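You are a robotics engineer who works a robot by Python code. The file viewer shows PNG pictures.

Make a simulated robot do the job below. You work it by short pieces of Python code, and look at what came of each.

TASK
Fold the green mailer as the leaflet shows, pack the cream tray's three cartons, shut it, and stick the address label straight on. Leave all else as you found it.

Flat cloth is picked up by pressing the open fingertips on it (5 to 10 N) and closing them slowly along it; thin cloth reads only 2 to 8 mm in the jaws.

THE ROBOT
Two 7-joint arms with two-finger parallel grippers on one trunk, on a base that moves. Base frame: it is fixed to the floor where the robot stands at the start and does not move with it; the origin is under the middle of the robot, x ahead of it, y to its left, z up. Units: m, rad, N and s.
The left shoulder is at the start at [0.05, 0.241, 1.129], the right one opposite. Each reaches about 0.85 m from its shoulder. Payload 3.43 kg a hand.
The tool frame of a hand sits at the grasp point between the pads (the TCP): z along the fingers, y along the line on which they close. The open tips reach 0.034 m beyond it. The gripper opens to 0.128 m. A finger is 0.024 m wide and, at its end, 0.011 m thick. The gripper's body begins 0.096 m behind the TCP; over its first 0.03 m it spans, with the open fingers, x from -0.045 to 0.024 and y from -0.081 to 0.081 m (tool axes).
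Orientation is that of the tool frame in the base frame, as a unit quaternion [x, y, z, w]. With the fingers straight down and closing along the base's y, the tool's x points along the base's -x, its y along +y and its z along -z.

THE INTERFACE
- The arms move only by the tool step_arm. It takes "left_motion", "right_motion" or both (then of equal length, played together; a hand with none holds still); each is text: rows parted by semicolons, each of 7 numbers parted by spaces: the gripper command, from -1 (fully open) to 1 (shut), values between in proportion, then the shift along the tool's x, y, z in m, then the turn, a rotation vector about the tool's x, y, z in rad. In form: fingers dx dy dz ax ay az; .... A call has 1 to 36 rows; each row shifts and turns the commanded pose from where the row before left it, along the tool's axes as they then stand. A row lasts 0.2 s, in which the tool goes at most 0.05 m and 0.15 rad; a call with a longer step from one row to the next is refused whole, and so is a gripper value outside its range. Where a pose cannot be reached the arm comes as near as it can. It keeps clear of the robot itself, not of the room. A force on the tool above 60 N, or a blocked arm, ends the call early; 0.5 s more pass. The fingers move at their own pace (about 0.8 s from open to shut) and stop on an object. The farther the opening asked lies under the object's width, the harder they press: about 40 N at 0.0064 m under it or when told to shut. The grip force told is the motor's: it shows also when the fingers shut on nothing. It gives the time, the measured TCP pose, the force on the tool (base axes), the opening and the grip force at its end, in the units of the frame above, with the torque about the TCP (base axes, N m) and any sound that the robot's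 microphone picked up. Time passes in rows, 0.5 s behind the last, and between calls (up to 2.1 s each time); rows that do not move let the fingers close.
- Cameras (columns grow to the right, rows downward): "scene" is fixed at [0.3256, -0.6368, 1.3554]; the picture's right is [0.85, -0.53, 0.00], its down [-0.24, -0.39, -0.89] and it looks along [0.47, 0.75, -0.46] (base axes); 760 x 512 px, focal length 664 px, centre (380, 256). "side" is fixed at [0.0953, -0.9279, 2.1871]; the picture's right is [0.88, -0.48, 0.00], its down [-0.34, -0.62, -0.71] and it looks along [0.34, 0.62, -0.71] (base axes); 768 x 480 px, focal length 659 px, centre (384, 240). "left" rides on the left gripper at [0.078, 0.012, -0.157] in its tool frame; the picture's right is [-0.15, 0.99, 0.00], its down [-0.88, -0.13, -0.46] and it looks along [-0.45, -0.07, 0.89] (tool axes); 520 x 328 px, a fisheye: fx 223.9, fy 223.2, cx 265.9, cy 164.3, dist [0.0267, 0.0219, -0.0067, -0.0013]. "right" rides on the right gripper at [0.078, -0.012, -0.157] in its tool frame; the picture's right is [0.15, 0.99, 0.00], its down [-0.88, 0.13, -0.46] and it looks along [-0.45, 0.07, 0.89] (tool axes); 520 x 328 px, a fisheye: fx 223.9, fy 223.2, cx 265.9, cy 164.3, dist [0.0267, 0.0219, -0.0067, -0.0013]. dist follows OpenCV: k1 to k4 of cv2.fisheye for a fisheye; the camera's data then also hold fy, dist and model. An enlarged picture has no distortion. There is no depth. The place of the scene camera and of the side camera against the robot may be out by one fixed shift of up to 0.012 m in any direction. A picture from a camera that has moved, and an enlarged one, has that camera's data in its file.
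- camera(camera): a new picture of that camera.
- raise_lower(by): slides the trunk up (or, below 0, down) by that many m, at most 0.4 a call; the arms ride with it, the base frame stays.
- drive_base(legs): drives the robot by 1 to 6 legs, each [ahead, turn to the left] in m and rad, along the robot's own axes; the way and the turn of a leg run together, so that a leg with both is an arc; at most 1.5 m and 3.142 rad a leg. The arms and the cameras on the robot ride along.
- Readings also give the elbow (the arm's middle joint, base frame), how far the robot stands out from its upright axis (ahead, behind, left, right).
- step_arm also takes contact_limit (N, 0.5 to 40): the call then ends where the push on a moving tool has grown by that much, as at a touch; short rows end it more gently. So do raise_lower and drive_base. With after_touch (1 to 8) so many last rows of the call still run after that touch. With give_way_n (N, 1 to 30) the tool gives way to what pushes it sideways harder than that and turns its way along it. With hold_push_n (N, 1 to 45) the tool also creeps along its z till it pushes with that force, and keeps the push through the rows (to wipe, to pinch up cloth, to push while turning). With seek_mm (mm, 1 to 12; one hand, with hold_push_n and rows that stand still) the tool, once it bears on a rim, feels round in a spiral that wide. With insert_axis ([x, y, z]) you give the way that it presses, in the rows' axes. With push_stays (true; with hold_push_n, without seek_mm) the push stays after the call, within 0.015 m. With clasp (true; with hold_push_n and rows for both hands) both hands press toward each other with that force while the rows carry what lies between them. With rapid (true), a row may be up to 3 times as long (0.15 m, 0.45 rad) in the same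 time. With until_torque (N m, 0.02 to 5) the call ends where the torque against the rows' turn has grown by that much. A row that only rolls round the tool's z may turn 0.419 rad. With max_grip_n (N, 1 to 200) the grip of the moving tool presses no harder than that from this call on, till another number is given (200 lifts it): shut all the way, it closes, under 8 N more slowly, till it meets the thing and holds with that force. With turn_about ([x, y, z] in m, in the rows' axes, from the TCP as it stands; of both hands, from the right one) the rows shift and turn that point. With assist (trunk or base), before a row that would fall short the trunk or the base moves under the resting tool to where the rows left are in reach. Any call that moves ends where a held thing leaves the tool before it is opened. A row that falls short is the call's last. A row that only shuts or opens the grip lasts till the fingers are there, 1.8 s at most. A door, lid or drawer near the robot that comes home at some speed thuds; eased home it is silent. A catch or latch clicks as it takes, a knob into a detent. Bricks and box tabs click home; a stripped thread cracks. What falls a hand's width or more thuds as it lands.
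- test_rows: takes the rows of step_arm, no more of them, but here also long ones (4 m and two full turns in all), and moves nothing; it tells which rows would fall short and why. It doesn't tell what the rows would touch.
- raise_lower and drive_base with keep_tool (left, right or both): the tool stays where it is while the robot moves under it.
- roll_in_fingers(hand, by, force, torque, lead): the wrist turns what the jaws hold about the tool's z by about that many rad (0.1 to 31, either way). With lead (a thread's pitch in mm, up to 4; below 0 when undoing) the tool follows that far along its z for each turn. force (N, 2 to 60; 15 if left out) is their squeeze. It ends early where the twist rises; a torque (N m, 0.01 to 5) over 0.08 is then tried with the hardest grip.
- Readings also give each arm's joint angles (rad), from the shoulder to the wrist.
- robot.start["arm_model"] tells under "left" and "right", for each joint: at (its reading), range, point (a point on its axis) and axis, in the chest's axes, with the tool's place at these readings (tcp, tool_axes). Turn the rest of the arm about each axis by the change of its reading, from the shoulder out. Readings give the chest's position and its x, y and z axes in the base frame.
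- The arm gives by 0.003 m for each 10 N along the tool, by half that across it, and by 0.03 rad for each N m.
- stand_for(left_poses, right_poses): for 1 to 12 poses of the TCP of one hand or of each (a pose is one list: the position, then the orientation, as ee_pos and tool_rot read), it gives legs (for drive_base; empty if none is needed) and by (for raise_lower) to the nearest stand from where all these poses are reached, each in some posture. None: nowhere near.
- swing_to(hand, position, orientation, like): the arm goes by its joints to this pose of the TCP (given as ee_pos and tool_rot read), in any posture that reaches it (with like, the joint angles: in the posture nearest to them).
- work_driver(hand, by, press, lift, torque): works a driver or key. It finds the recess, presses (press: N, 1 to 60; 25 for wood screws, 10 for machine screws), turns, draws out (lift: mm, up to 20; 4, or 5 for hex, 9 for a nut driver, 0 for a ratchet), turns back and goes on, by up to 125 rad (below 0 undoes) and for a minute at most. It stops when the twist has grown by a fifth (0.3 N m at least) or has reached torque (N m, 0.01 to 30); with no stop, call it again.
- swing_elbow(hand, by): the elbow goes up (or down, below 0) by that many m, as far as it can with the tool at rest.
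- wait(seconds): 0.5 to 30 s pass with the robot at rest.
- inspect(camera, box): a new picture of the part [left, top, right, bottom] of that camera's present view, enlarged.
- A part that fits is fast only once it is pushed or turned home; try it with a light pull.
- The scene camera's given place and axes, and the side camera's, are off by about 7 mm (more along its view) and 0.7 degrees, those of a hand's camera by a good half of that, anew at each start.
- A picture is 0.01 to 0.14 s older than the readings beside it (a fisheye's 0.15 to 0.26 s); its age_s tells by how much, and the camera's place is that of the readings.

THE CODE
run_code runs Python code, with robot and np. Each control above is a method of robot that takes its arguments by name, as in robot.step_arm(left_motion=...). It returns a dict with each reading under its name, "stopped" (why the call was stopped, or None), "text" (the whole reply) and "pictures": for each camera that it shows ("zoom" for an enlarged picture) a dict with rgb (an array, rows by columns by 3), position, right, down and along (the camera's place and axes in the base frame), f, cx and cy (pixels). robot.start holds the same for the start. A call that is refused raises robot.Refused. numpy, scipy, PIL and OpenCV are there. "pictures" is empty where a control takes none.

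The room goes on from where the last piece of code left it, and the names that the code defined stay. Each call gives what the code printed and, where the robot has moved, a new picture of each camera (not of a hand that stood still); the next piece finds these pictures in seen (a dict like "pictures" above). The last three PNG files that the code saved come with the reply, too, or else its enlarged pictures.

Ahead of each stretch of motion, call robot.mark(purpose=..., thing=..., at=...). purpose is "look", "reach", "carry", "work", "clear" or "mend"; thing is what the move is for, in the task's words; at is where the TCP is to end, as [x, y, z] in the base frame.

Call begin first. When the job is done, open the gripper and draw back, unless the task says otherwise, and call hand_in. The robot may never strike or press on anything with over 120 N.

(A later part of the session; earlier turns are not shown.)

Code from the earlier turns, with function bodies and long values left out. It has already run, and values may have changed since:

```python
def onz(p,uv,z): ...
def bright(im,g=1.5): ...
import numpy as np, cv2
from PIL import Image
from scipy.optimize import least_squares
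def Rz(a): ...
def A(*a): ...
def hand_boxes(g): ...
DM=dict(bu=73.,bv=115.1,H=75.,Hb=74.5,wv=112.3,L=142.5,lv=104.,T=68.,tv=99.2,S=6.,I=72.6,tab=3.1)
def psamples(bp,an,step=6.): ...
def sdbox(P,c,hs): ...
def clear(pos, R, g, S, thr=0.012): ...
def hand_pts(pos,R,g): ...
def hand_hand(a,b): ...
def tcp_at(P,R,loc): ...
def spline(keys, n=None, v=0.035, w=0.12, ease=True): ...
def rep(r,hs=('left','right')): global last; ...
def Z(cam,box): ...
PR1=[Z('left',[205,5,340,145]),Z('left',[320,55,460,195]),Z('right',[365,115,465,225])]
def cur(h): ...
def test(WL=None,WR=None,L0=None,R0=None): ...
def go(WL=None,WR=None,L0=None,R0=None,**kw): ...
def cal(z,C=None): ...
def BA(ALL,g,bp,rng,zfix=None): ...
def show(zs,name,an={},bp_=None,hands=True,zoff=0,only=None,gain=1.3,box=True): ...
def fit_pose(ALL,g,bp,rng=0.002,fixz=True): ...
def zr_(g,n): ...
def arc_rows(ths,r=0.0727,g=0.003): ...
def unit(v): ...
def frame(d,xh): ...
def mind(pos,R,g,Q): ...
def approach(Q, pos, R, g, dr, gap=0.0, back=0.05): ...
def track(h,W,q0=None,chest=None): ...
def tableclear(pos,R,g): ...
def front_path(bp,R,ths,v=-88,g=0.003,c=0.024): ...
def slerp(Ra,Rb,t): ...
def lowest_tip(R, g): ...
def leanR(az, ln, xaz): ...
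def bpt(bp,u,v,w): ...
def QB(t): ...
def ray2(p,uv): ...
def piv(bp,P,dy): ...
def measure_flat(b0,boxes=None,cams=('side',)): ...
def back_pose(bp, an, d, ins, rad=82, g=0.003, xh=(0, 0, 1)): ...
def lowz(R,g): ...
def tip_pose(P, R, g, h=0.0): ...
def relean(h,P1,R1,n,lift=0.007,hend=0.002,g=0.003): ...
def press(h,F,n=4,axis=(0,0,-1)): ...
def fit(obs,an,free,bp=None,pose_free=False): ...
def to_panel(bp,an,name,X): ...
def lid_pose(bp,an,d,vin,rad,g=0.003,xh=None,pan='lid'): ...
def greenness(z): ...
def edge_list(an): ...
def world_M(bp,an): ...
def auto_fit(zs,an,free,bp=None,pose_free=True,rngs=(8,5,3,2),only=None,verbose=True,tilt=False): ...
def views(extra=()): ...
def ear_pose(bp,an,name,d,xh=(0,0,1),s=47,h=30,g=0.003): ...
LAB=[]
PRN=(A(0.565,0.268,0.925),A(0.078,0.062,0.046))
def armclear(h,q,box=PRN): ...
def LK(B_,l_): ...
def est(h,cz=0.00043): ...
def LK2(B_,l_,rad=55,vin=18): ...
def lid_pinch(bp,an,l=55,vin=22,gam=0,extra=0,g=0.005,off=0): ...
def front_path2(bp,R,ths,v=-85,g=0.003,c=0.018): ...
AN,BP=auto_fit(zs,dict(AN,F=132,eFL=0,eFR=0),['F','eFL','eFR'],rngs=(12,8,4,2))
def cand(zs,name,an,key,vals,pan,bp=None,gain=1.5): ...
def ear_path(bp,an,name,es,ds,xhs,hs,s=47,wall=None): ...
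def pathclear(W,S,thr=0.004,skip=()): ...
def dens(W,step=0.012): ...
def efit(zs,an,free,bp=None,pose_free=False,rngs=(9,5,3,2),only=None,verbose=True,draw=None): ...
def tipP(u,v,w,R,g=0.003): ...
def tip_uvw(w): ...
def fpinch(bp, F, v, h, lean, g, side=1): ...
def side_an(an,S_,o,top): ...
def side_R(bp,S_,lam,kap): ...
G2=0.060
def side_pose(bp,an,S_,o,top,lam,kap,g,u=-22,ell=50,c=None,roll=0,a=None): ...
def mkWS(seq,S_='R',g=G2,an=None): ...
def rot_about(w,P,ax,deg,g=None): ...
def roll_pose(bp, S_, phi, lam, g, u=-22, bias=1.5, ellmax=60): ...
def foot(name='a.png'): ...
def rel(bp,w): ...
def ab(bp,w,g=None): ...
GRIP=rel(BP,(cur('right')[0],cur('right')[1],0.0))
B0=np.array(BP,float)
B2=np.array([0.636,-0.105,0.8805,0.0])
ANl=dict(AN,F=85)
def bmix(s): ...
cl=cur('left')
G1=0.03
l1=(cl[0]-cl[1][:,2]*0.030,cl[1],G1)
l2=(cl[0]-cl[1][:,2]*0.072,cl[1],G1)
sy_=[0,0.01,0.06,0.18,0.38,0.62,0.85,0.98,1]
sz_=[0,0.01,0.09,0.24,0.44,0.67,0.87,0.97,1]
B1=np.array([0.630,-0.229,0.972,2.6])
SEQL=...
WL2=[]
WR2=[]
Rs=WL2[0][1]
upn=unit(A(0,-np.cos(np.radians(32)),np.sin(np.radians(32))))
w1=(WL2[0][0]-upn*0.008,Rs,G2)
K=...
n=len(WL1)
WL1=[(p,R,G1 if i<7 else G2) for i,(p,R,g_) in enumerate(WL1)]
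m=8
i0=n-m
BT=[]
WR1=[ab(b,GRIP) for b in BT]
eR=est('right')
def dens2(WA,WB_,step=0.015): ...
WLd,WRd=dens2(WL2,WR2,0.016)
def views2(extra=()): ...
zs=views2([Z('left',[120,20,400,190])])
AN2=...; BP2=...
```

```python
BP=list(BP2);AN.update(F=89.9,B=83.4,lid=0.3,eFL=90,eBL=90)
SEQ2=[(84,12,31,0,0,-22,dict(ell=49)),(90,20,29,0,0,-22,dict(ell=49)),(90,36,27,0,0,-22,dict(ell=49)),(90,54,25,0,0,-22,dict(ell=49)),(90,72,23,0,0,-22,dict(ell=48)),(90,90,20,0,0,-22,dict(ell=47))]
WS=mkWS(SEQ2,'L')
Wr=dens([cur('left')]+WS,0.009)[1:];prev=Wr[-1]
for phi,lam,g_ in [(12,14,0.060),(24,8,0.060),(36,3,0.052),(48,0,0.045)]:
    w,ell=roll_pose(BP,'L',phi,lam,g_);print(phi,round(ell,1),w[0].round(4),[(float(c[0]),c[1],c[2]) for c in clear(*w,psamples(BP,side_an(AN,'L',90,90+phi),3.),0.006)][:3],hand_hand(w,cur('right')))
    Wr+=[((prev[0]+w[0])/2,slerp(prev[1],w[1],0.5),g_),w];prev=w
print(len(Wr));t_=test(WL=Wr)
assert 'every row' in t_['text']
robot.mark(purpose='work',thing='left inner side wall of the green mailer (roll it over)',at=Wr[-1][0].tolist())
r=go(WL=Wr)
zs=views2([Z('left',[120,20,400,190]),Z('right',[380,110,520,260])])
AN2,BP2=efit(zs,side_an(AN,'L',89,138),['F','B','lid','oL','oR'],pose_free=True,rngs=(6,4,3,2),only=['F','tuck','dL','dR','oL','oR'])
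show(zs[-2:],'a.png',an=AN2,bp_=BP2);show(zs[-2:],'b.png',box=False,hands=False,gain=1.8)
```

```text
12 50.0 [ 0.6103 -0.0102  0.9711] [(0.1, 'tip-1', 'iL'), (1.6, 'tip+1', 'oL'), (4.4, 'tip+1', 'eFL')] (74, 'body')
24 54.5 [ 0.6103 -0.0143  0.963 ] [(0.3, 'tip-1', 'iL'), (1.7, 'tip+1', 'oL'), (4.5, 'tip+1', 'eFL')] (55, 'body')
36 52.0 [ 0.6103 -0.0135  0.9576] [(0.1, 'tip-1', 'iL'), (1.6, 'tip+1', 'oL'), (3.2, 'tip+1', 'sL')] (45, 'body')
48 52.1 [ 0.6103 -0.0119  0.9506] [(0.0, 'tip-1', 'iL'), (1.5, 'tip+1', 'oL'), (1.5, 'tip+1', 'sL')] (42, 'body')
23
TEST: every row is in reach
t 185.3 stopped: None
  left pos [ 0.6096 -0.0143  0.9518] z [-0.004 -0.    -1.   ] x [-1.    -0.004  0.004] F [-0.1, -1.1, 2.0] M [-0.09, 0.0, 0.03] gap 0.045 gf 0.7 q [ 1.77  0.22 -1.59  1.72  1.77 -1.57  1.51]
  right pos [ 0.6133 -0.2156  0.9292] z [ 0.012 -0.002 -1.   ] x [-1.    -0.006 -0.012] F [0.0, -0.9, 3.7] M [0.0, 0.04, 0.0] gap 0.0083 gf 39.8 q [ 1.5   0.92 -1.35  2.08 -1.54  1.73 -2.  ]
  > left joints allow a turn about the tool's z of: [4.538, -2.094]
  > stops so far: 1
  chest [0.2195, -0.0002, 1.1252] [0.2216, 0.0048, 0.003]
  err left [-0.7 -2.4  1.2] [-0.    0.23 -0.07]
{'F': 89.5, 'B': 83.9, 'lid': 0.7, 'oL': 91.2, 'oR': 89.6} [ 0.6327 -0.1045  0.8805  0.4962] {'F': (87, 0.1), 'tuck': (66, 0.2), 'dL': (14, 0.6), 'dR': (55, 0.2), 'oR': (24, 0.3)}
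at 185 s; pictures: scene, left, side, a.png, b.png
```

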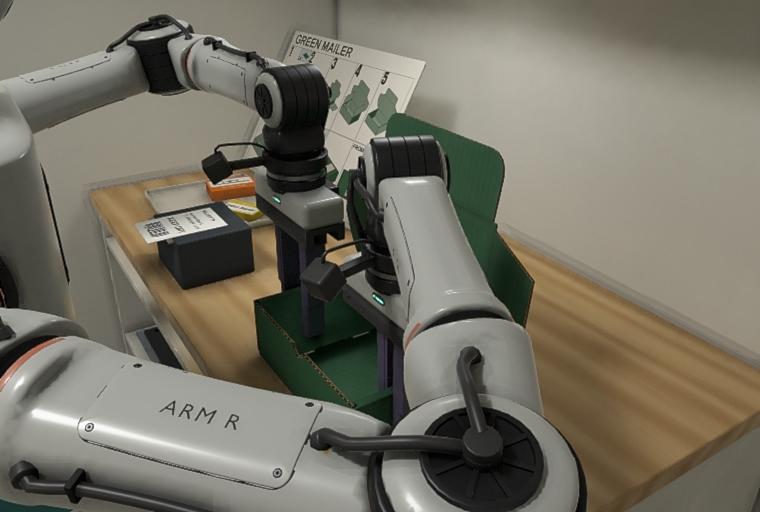

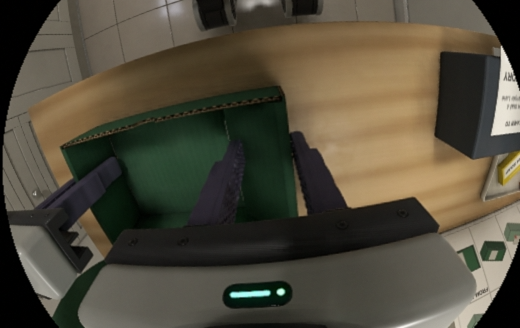

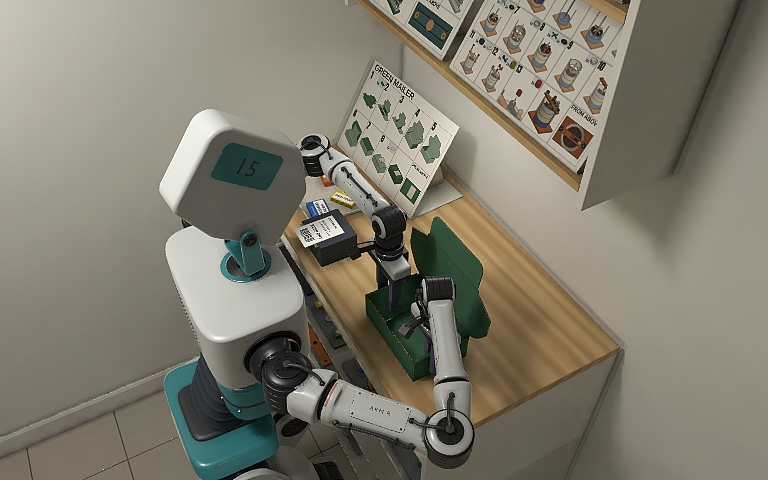

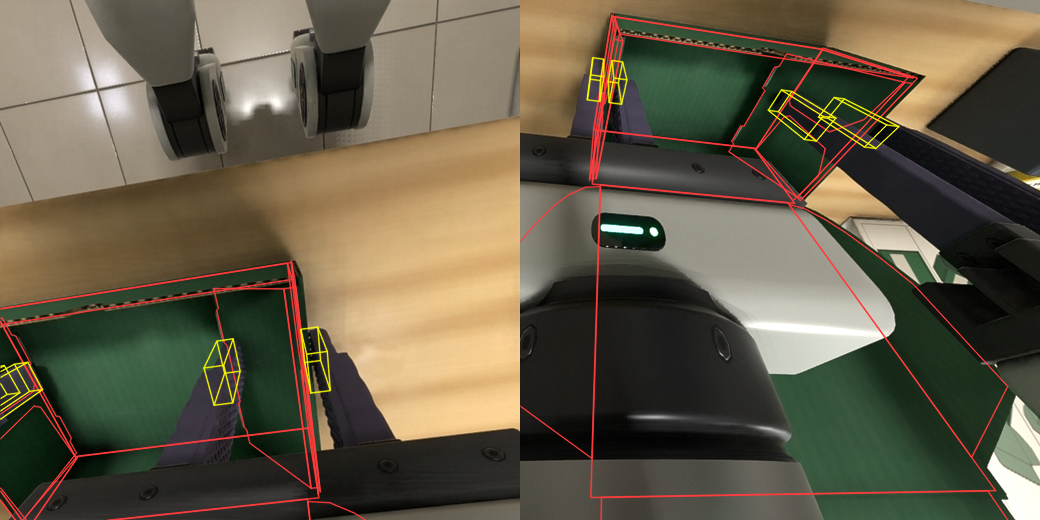

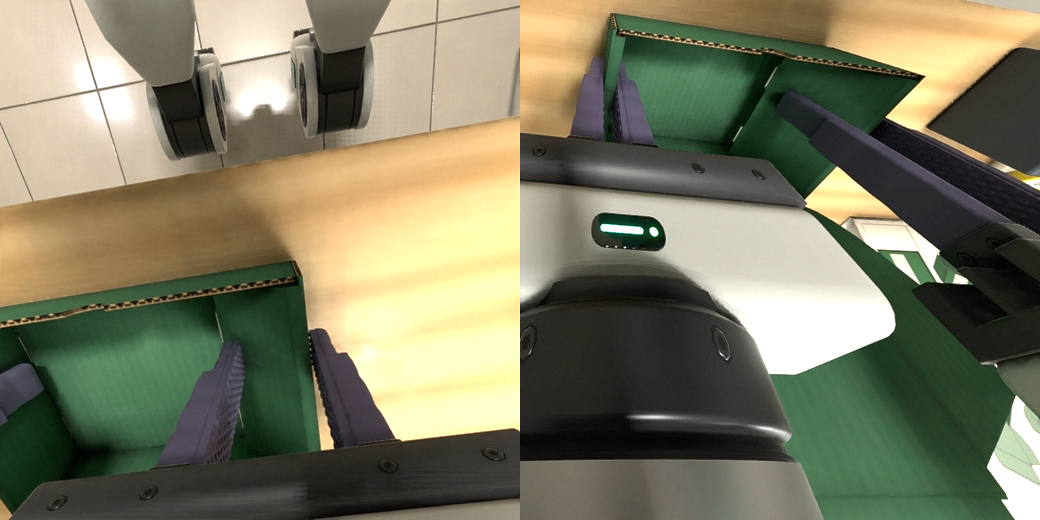

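```python
BP=list(BP2)
prev=cur('left');Wr=[]
for phi,g_,zt in [(58,0.037,None),(68,0.029,None),(76,0.022,0.0265),(83,0.015,0.0255)]:
    w,ell=roll_pose(BP,'L',phi,0,g_,bias=2.0);
    if zt: w=(A(w[0][0],w[0][1],0.8805+0.034+zt),w[1],g_)
    print(phi,round(ell,1),w[0].round(4))
    Wr+=[((prev[0]+w[0])/2,w[1],g_),w];prev=w
wf=(tcp_at(bpt(BP,-22,111.0,25),prev[1],(0,0,0.034)),prev[1],0.0)
robot.mark(purpose='work',thing='left inner side wall of the green mailer (press it against the ears, tabs home)',at=(wf[0]-A(0,0,0.012)).tolist())
r=go(WL=Wr+[wf]*3,max_grip_n=20)
if r['stopped'] is None:
    rows='; '.join(['1 0 0 0.003 0 0 0']*6)
    r=rep(robot.step_arm(left_motion=rows,max_grip_n=20))
z=Z('right',[400,130,470,230]);z2=Z('left',[60,130,160,250])
show([z,z2],'a.png',box=False,hands=False,gain=2.2)
```

```text
58 49.5 [ 0.6098 -0.0064  0.9471]
68 48.3 [ 0.6098 -0.0024  0.944 ]
76 45.7 [0.6097 0.0011 0.941 ]
83 52 [0.6097 0.0046 0.94  ]
t 187.6 stopped: None
  left pos [0.6094 0.004  0.9443] z [ 0.004 -0.034 -0.999] x [-1.    -0.006 -0.004] F [-0.4, -13.9, 7.6] M [-0.49, -0.09, 0.08] gap 0.0173 gf 14.2 q [ 1.76  0.29 -1.61  1.8   1.74 -1.52  1.5 ]
  right pos [ 0.6117 -0.2136  0.9309] z [ 0.012  0.002 -1.   ] x [-1.    -0.008 -0.012] F [-0.4, 8.9, 3.5] M [-0.11, 0.1, -0.04] gap 0.0083 gf 39.9 q [ 1.5   0.92 -1.35  2.08 -1.54  1.72 -2.  ]
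  > left joints allow a turn about the tool's z of: [4.538, -2.094]
  > stops so far: 1
  chest [0.2182, -0.0007, 1.1274] [0.2216, 0.0049, 0.003]
  err left [-0.3 -2.4  4.8] [-1.95 -0.24 -0.15]
t 189.2 stopped: None
  left pos [0.6099 0.0049 0.9391] z [ 0.012 -0.032 -0.999] x [-1.    -0.006 -0.012] F [-2.4, -8.3, 33.9] M [-0.4, 0.12, 0.05] gap 0.018 gf 22.4 q [ 1.74  0.29 -1.61  1.8   1.73 -1.51  1.51]
  right pos [ 0.6115 -0.2136  0.9309] z [ 0.012  0.002 -1.   ] x [-1.    -0.006 -0.012] F [3.3, 9.2, 1.0] M [-0.03, 0.13, -0.02] gap 0.0083 gf 40.3 q [ 1.5   0.92 -1.35  2.07 -1.54  1.72 -2.  ]
  > left joints allow a turn about the tool's z of: [4.538, -2.094]
  > stops so far: 1
  chest [0.2182, 0.0003, 1.1278] [0.2216, 0.0049, 0.003]
at 189 s; pictures: scene, right, left, side, a.png
```

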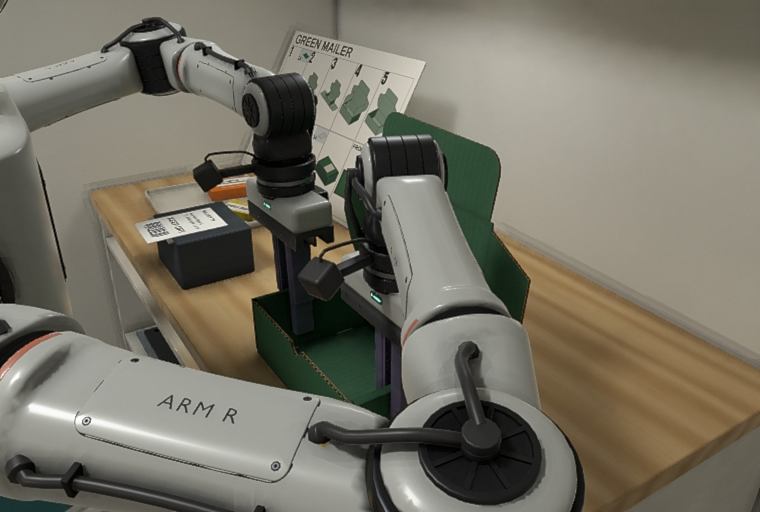

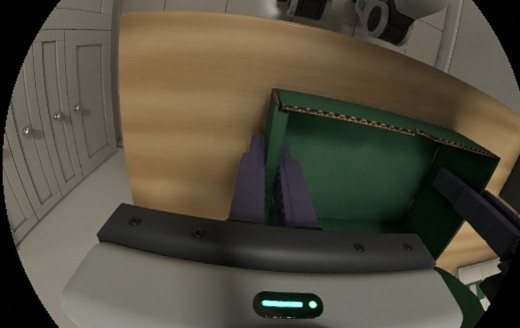

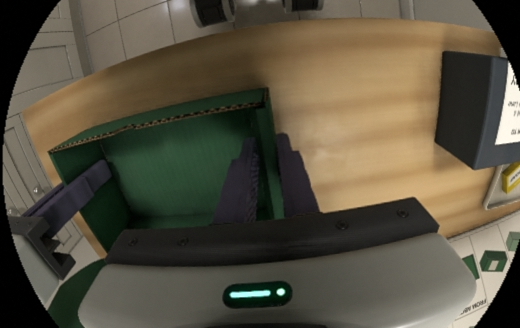

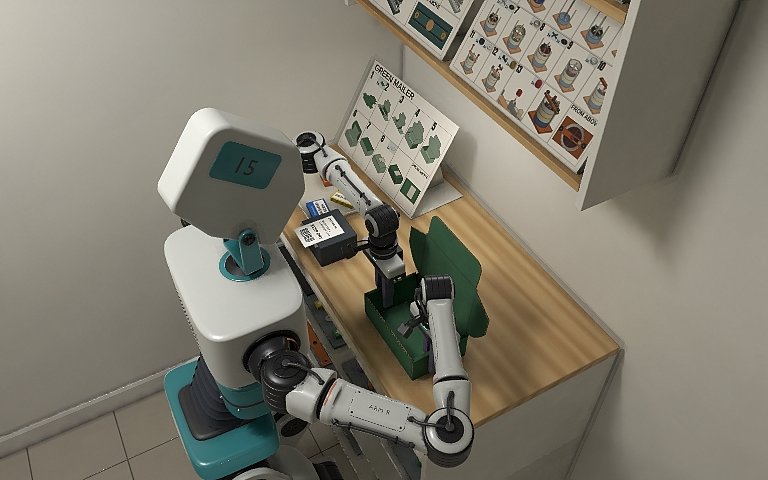

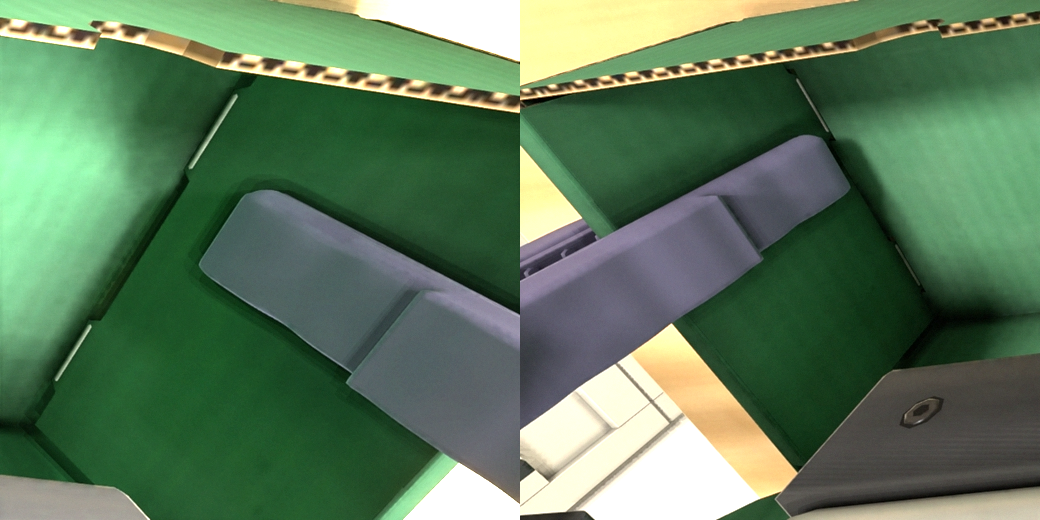

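```python
robot.mark(purpose='mend',thing='left inner side wall of the green mailer (press it against the ears)',at=(wf[0]+A(0,0,0.002)).tolist())
rows='; '.join(['1 0 0 -0.010 0 0 0','1 0 0 -0.010 0 0 0']+['1 0 0 0 0 0 0']*3)
r=rep(robot.step_arm(left_motion=rows,max_grip_n=45))
z=Z('right',[400,130,470,230])
show([z],'a.png',box=False,hands=False,gain=2.2)
```

```text
t 190.2 stopped: None
  left pos [0.6102 0.0072 0.9402] z [-0.     0.002 -1.   ] x [-1.    -0.008 -0.   ] F [0.6, -8.0, 0.4] M [0.17, -0.11, 0.06] gap 0.0084 gf 40.1 q [ 1.75  0.27 -1.62  1.78  1.74 -1.54  1.51]
  right pos [ 0.6119 -0.2138  0.9311] z [ 0.01   0.006 -1.   ] x [-1.   -0.01 -0.01] F [-1.5, 8.3, 3.1] M [0.13, 0.05, 0.03] gap 0.0083 gf 40.0 q [ 1.5   0.92 -1.35  2.08 -1.54  1.72 -2.  ]
  > left joints allow a turn about the tool's z of: [4.538, -2.094]
  > stops so far: 1
  chest [0.2202, -0.0012, 1.1273] [0.2216, 0.0049, 0.003]
at 190 s; pictures: scene, left, side, a.png
```

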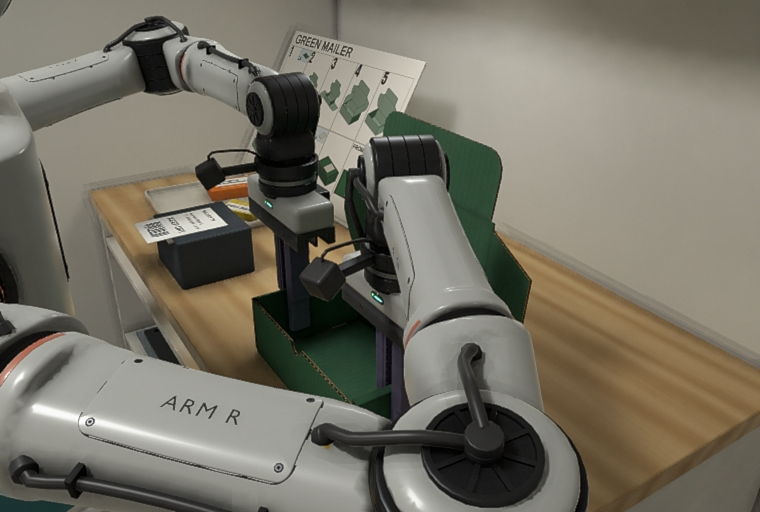

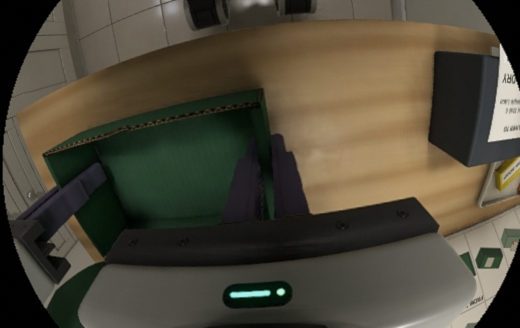

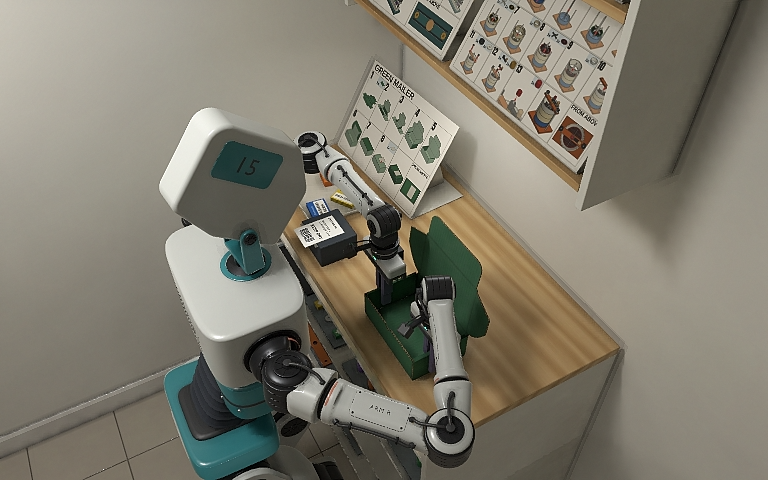

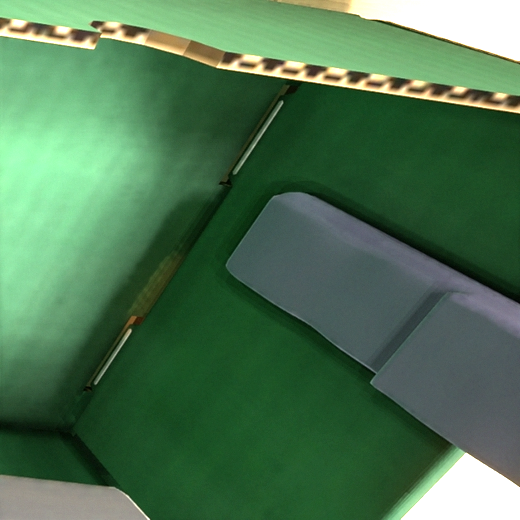

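```python
robot.mark(purpose='work',thing='left inner side wall of the green mailer (press its tabs home)',at=(cur('left')[0]-A(0,0,0.012)).tolist())
rows='; '.join(['1 0 0 0.004 0 0 0']*5+['1 0 0 0 0 0 0'])
r=rep(robot.step_arm(left_motion=rows,max_grip_n=20))
z=Z('right',[400,130,470,230]);z2=Z('left',[60,130,160,250])
show([z,z2],'a.png',box=False,hands=False,gain=2.2)
```

```text
t 191.9 stopped: None
  left pos [0.6106 0.0074 0.9325] z [ 0.01  -0.004 -1.   ] x [-1.    -0.008 -0.01 ] F [-1.7, -3.0, 22.9] M [0.15, -0.01, -0.03] gap 0.0091 gf 19.2 q [ 1.74  0.28 -1.62  1.79  1.72 -1.52  1.52]
  right pos [ 0.6121 -0.2129  0.9293] z [ 0.012  0.002 -1.   ] x [-1.    -0.008 -0.012] F [1.2, 7.8, 1.4] M [0.02, 0.07, 0.0] gap 0.0083 gf 39.6 q [ 1.5   0.92 -1.35  2.07 -1.54  1.72 -2.  ]
  > left joints allow a turn about the tool's z of: [4.538, -2.094]
  > heard: click, click
  > stops so far: 1
  chest [0.2179, -0.0001, 1.1268] [0.2216, 0.0049, 0.003]
at 192 s; pictures: scene, left, side, a.png
```

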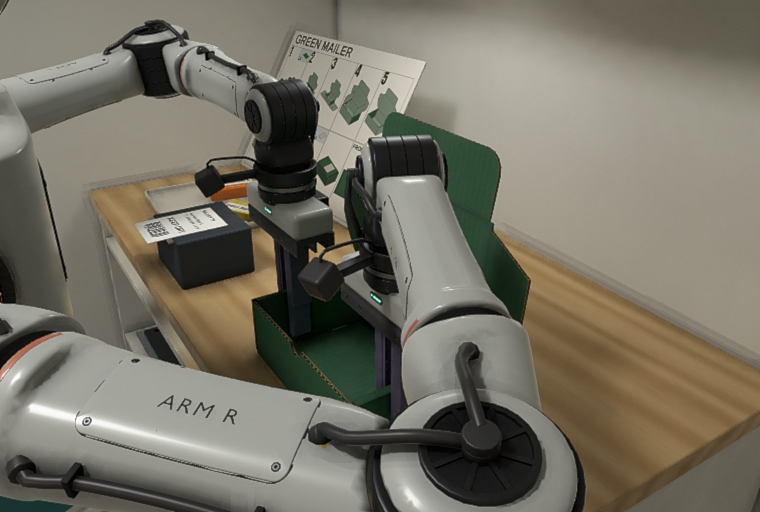

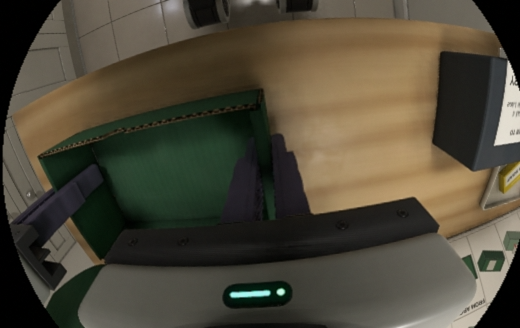

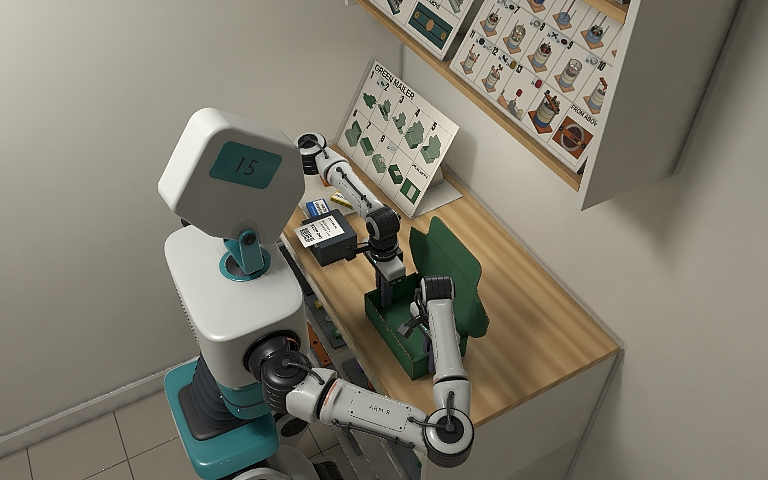

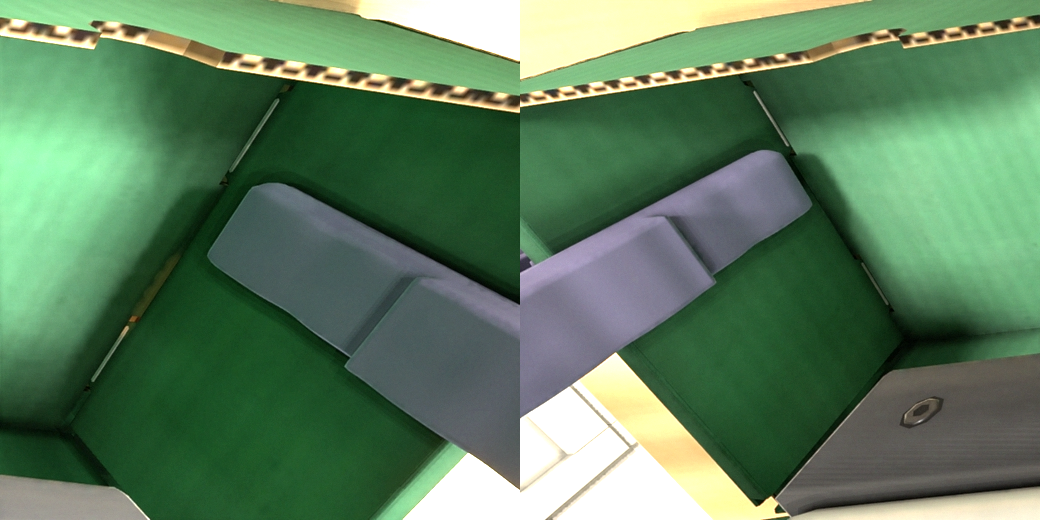

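```python
print(type(PR1),len(PR1),[ (z['cam'],z['rgb'].shape) for z in PR1])
show(PR1,'a.png',box=False,hands=False,gain=1.2)
zt=[Z('scene',[135,160,305,245]),Z('side',[285,155,385,255])]
show(zt,'b.png',box=False,hands=False,gain=1.3)
zl=[Z('side',[335,130,445,220])]
show(zl,'c.png',box=False,hands=False,gain=1.2)
```

```text
<class 'list'> 3 [('left', (520, 520, 3)), ('left', (520, 520, 3)), ('right', (520, 520, 3))]
at 192 s; pictures: a.png, b.png, c.png
```

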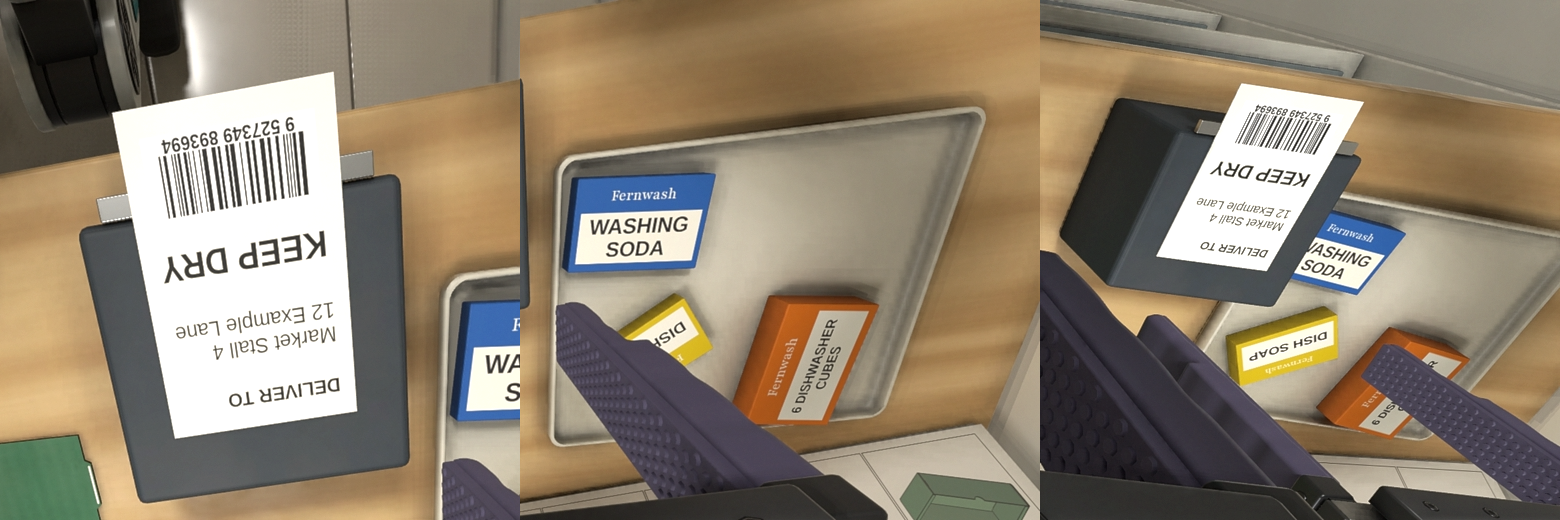

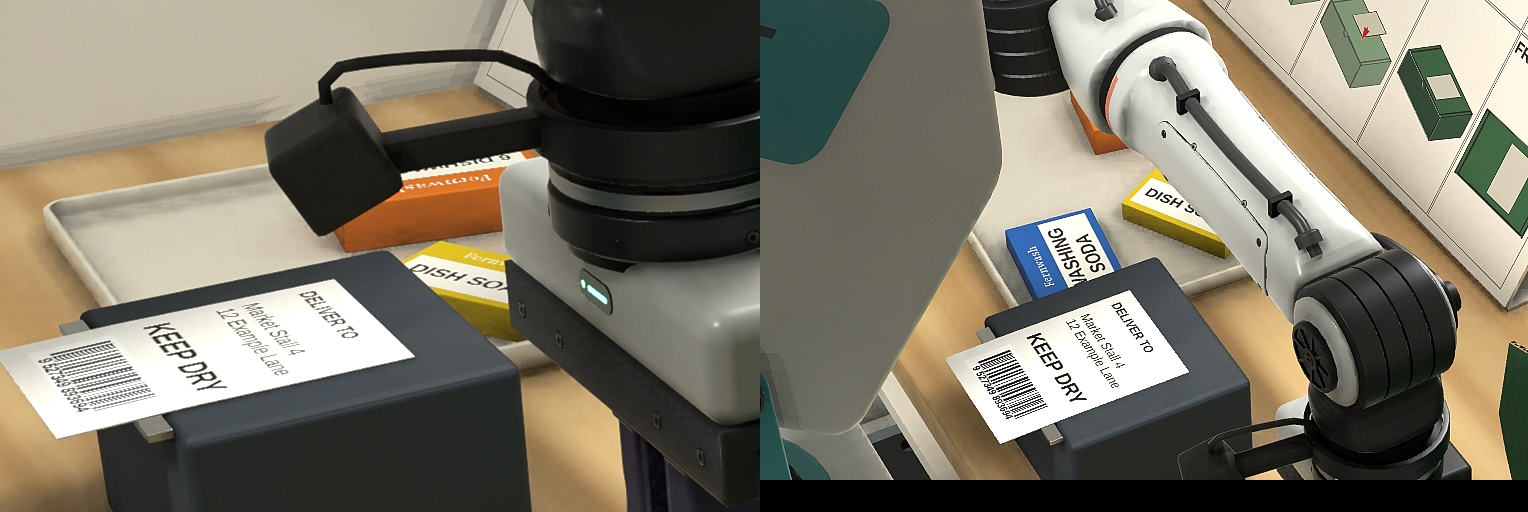

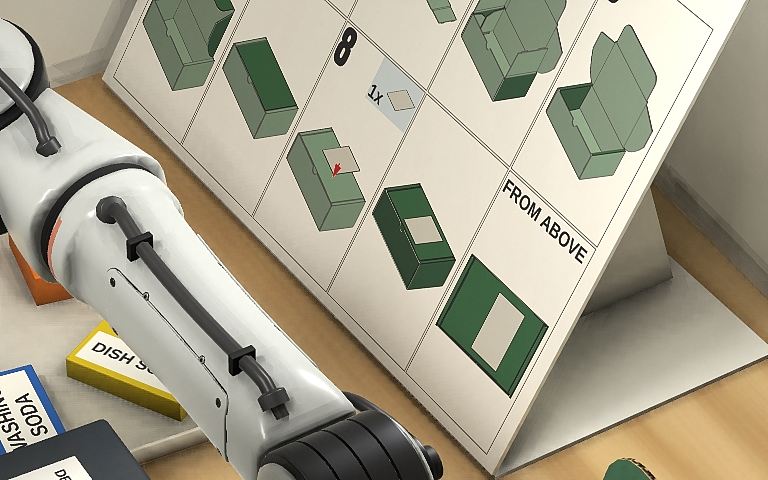

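```python
def crop(z,box,s,name,gain=1.2):
    im=bright(z['rgb'],gain)[box[1]:box[3],box[0]:box[2]];im=cv2.resize(im,None,fx=s,fy=s,interpolation=cv2.INTER_CUBIC);Image.fromarray(im).save(name)
crop(PR1[1],(20,150,380,450),3,'a.png')
crop(PR1[2],(160,190,460,460),3,'b.png')
crop(zt[1],(220,80,500,320),3,'c.png')
```

```text
at 192 s; pictures: a.png, b.png, c.png
```

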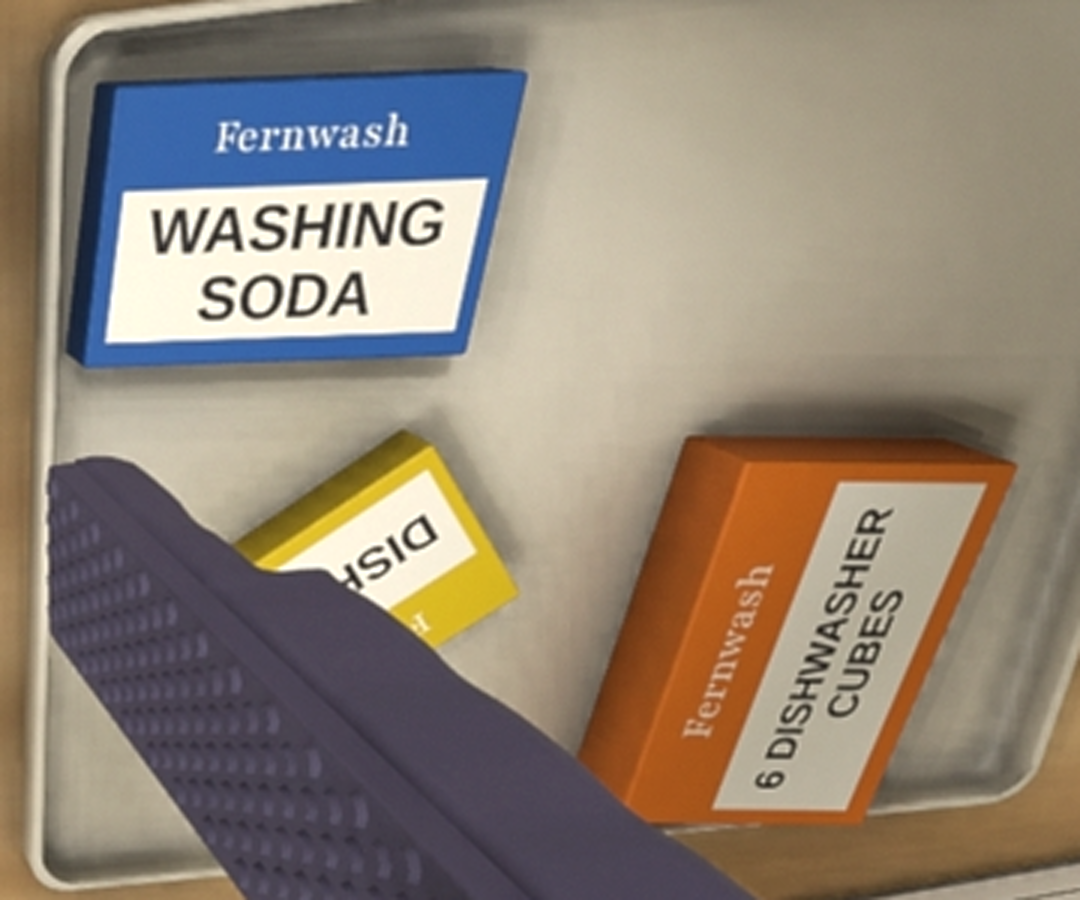

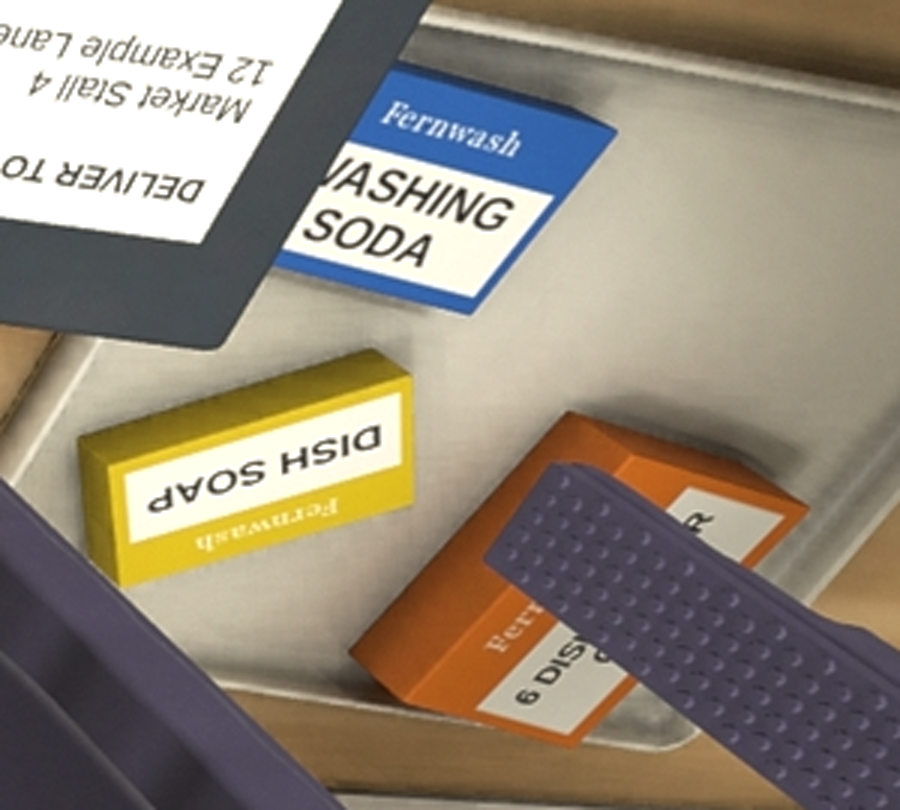

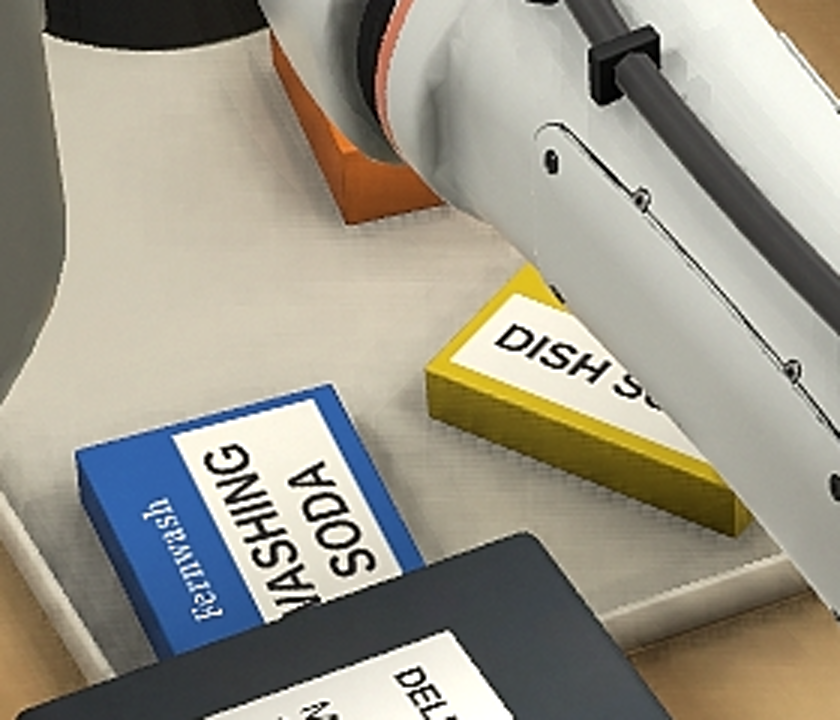

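```python
VW={'A':(cal(PR1[1]),20,150),'B':(cal(PR1[2]),160,190),'C':(cal(zt[1]),220,80)}
OBS={'blue':[((-1,-1,1),'A',115,84),((-1,1,1),'A',527,72),((-1,1,1),'B',617,130),((-1,1,1),'C',77,452),((1,1,1),'A',465,353),((1,1,1),'B',470,315),((1,1,1),'C',331,385),((1,-1,1),'A',85,367),((-1,-1,0),'A',97,84),((1,-1,0),'A',68,352),((-1,1,0),'C',80,490)],
'yellow':[((-1,1,1),'A',433,444),((-1,1,1),'B',412,375),((-1,1,1),'C',427,370),((1,1,1),'A',519,594),((1,1,1),'B',413,503),((-1,-1,1),'B',108,465),((-1,-1,1),'C',733,486),((1,-1,1),'B',121,588),((-1,1,0),'A',404,431),((-1,1,0),'B',373,349),((-1,1,0),'C',429,416),((-1,-1,0),'B',80,437),((-1,-1,0),'C',735,534)],
'orange':[((-1,-1,1),'A',746,462),((-1,-1,1),'B',633,456),((-1,-1,1),'C',344,152),((-1,1,1),'A',1016,464),((-1,1,1),'B',809,509),((1,1,1),'A',861,822),((1,1,1),'B',574,745),((1,-1,1),'B',406,703),((-1,-1,0),'A',686,437),((-1,-1,0),'B',568,411),((-1,-1,0),'C',347,224),((-1,1,0),'A',940,439),((1,-1,0),'B',349,652)]}
def ccorner(c,s): return A(c[0],c[1],c[6])+Rz(c[2])@A(s[0]*c[3]/2,s[1]*c[4]/2,s[2]*c[5])
CT={}
for nm,c0_ in dict(blue=(0.61,0.42,0,0.06,0.08,0.02,0.883),yellow=(0.70,0.43,25,0.04,0.08,0.02,0.883),orange=(0.72,0.54,0,0.09,0.06,0.03,0.883)).items():
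    def f(c):
        o=[]
        for s,k,x,y in OBS[nm]:
            z,x0,y0=VW[k];d=ray2(z,(x0+(x+0.5)/3-0.5,y0+(y+0.5)/3-0.5));e=ccorner(c,s)-z['position'];o+=list((e-d*(e@d))*1000)
        return np.r_[o,(c[6]-0.882)*300]
    s=least_squares(f,c0_,x_scale=[1e-3,1e-3,1,1e-3,1e-3,1e-3,1e-3]);CT[nm]=s.x;print(nm,s.x.round(4),np.linalg.norm(s.fun[:-1].reshape(-1,3),axis=1).round(1))
z=cal(PR1[1])
for uv in [(42,160),(460,108),(364,415),(33,443)]: print(onz(z,uv,0.895).round(4))
print(LAB)
```

```text
blue [ 0.6136  0.4038 -6.5111  0.0544  0.0799  0.0111  0.8851] [0.5 0.4 0.1 0.1 0.3 0.3 0.2 0.5 0.3 0.4 0.5]
yellow [ 0.7023  0.4151 31.1484  0.0443  0.0738  0.0126  0.884 ] [0.1 0.3 0.4 0.4 0.2 0.5 0.6 0.2 0.5 0.2 0.5 0.3 0.3]
orange [ 0.7221  0.5183 -8.8711  0.0866  0.0566  0.0201  0.8847] [0.4 0.1 0.2 0.1 0.3 0.  0.5 0.6 0.2 0.4 0.7 0.3 0.1]
[0.5708 0.3582 0.895 ]
[0.5786 0.588  0.895 ]
[0.7748 0.5873 0.895 ]
[0.7635 0.3509 0.895 ]
[array([0.49614627, 0.22704988, 0.954844  ]), array([0.49583741, 0.30259243, 0.95490254]), array([0.6097219 , 0.30287601, 0.95588975]), array([0.61023899, 0.2268248 , 0.9552908 ])]
at 192 s; pictures: none, as the robot has not moved
```

```python
AN.update(oL=90,sL=84,iL=96,eFL=90,eBL=90)
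zs=views2()
AN2,BP2=efit(zs,AN,['F','B','lid','dR','dL','tuck'],pose_free=True,rngs=(5,3,2),only=['F','tuck','dL','dR','oL','oR']);AN.update(AN2);BP=list(BP2)
def lidF(bp,an,S_):
    M=world_M(bp,an)['lid'];el=unit(M[:3,0]);en=unit(M[:3,2]);ea=unit(M[:3,1])*(1 if S_=='L' else -1)
    return M[:3,3]+ea*DM['lv']/1000,ea,en,el
def flap_R(bp,an,S_,lam,p):
    O,ea,en,el=lidF(bp,an,S_);l=np.radians(lam);p=np.radians(p);d0=-ea*np.cos(l)+en*np.sin(l)
    return frame(d0*np.cos(p)-el*np.sin(p),el*np.cos(p)+d0*np.sin(p))
def flap_pose(bp,an,S_,d,lam,p,g,s=50,l=62,Rfix=None):
    a=dict(an);nm='d'+S_;a[nm]=d;O,ea,en,el=lidF(bp,a,S_);R=flap_R(bp,a,S_,lam,p) if Rfix is None else Rfix
    ya=np.sign(R[:,1]@en);t=np.radians(d);n=-ea*np.sin(t)+en*np.cos(t);E=O+(ea*np.cos(t)+en*np.sin(t))*s/1000+el*l/1000
    S=psamples(bp,a,2.);Q=S[nm]
    Ct=np.array([[0,ya*(g/2+k),0.034] for k in(0,0.011)]);hh=(Ct@R.T)@n
    wgt=np.clip(0.5+(hh[1]-hh[0])/0.004,0,1);p_=E-R@(Ct[0]*(1-wgt)+Ct[1]*wgt)-n*0.025
    bxs=[b for b in hand_boxes(g) if b[0] in('tip%+d'%ya,'fin%+d'%ya)]
    for i in range(100):
        dd=min(sdbox((Q-p_)@R,b[1],b[2]).min() for b in bxs)-0.0015
        if dd<0.0001: break
        p_=p_+n*dd
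    return (p_,R,g),a,S
G3=0.062
SQ=[(7,84,0.5,-27,22,48,60),(20,88,5,-25,22,49,60),(36,90,8,-21,21,50,60),(55,89,7,-15,19,51,62),(75,87,4,-7,16,51,68),(92,85,1,0,13,50,77)]
WF=[]
for d,B_,ld,lam,p_,s_,l_ in SQ:
    a0=dict(AN,B=B_,lid=ld);w,a,S=flap_pose(BP,a0,'R',d,lam,p_,G3,s_,l_,Rfix=flap_R(BP,AN,'R',lam,p_));WF.append(w)
    print(d,w[0].round(4),[(float(c[0]),c[1],c[2]) for c in clear(*w,S,0.015)][:4],round(tableclear(*w),3))
cr=cur('right');Rs=WF[0][1];O,ea,en,el=lidF(BP,AN,'R');G1=0.026
w1=(WF[0][0]-en*0.010,Rs,G3);w0=(w1[0]-Rs[:,2]*0.035-en*0.004,Rs,G3)
K=[(cr[0],cr[1],G1),(cr[0]+A(0,0,0.035),cr[1],G1),(cr[0]+A(0,-0.008,0.078),cr[1],G1),(A(0.635,-0.285,1.02),slerp(cr[1],Rs,0.3),G1),(A(0.70,-0.345,1.02),slerp(cr[1],Rs,0.7),G3),(w0[0]+A(-0.008,-0.012,0),slerp(cr[1],Rs,0.97),G3),w1]
Wb=[(cr[0],cr[1],G1)]*2+spline(K,v=0.034,w=0.135,ease=True);Wb=[(p,R,G1 if i<12 else G3) for i,(p,R,g_) in enumerate(Wb)];print(len(Wb))
print(pathclear(Wb,psamples(BP,AN,4.),0.010)[4:]);print(min(hand_hand(w,cur('left'))[0] for w in Wb))
al=Wb+WF
for (q,e,el_),w in list(zip(track('right',al),al))[::2]: print('   ',q.round(2),np.round(e,4),el_.round(2))
t_=test(WR=al[:36])
```

```text
{'F': 89.6, 'B': 83.9, 'lid': 0.9, 'dR': 7.5, 'dL': 0.4, 'tuck': -3.3} [ 0.6315 -0.1015  0.8805  0.6171] {'F': (70, 0.2), 'tuck': (66, 0.2), 'dL': (13, 0.2), 'dR': (52, 0.2), 'oR': (24, 0.3)}
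7 [ 0.7445 -0.2981  1.0235] [(0.0, 'tip-1', 'dR')] 0.116
20 [ 0.7171 -0.2963  1.0233] [(0.0, 'tip-1', 'dR')] 0.116
36 [ 0.6985 -0.2894  1.0189] [(0.0, 'tip-1', 'dR')] 0.112
55 [ 0.6929 -0.2762  1.0192] [(0.0, 'tip-1', 'dR')] 0.114
75 [ 0.6978 -0.2576  1.0267] [(0.0, 'tip-1', 'dR')] 0.123
92 [ 0.7024 -0.2386  1.0381] [(0.1, 'tip-1', 'dR'), (15.0, 'tip+1', 'dR'), (15.0, 'tip+1', 'lid')] 0.13
27
[(4, [(7.8, 'tip+1', 'iR'), (7.9, 'tip+1', 'sR')]), (26, [(9.7, 'tip-1', 'dR')])]
59
    [ 1.5   0.92 -1.35  2.07 -1.54  1.72 -2.  ] 0.0 [ 0.47 -0.48  1.12]
    [ 1.51  0.91 -1.35  2.07 -1.53  1.74 -2.  ] 0.0001 [ 0.47 -0.48  1.12]
    [ 1.58  0.9  -1.3   2.04 -1.45  1.81 -1.99] 0.0 [ 0.47 -0.47  1.13]
    [ 1.64  0.93 -1.25  1.97 -1.34  1.86 -1.98] 0.0 [ 0.47 -0.48  1.15]
    [ 1.61  1.02 -1.22  1.86 -1.24  1.84 -1.94] 0.0 [ 0.44 -0.5   1.14]
    [ 1.57  1.1  -1.21  1.74 -1.16  1.81 -1.91] 0.0 [ 0.42 -0.51  1.13]
    [ 1.53  1.15 -1.2   1.62 -1.07  1.77 -1.85] 0.0 [ 0.41 -0.52  1.13]
    [ 1.5   1.18 -1.2   1.48 -0.99  1.73 -1.8 ] 0.0 [ 0.4  -0.52  1.12]
    [ 1.46  1.19 -1.2   1.36 -0.9   1.68 -1.72] 0.0 [ 0.4  -0.52  1.12]
    [ 1.41  1.21 -1.2   1.3  -0.81  1.59 -1.61] 0.0 [ 0.39 -0.53  1.11]
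    [ 1.37  1.26 -1.2   1.32 -0.71  1.45 -1.45] 0.0 [ 0.38 -0.53  1.11]
    [ 1.33  1.31 -1.21  1.39 -0.63  1.29 -1.28] 0.0 [ 0.36 -0.54  1.11]
    [ 1.3   1.31 -1.22  1.46 -0.61  1.13 -1.18] 0.0 [ 0.36 -0.54  1.11]
    [ 1.28  1.29 -1.23  1.51 -0.62  1.04 -1.13] 0.0001 [ 0.37 -0.53  1.1 ]
    [ 1.25  1.39 -1.23  1.63 -0.57  1.03 -1.16] 0.0 [ 0.34 -0.54  1.11]
    [ 1.21  1.36 -1.23  1.6  -0.46  1.15 -1.32] 0.0 [ 0.35 -0.54  1.1 ]
    [ 1.24  1.12 -1.21  1.36 -0.39  1.4  -1.41] 0.0 [ 0.41 -0.51  1.08]
TEST: every row is in reach
at 192 s; pictures: scene, side, 679_zoom.png, 680_zoom.png, 681_zoom.png
```

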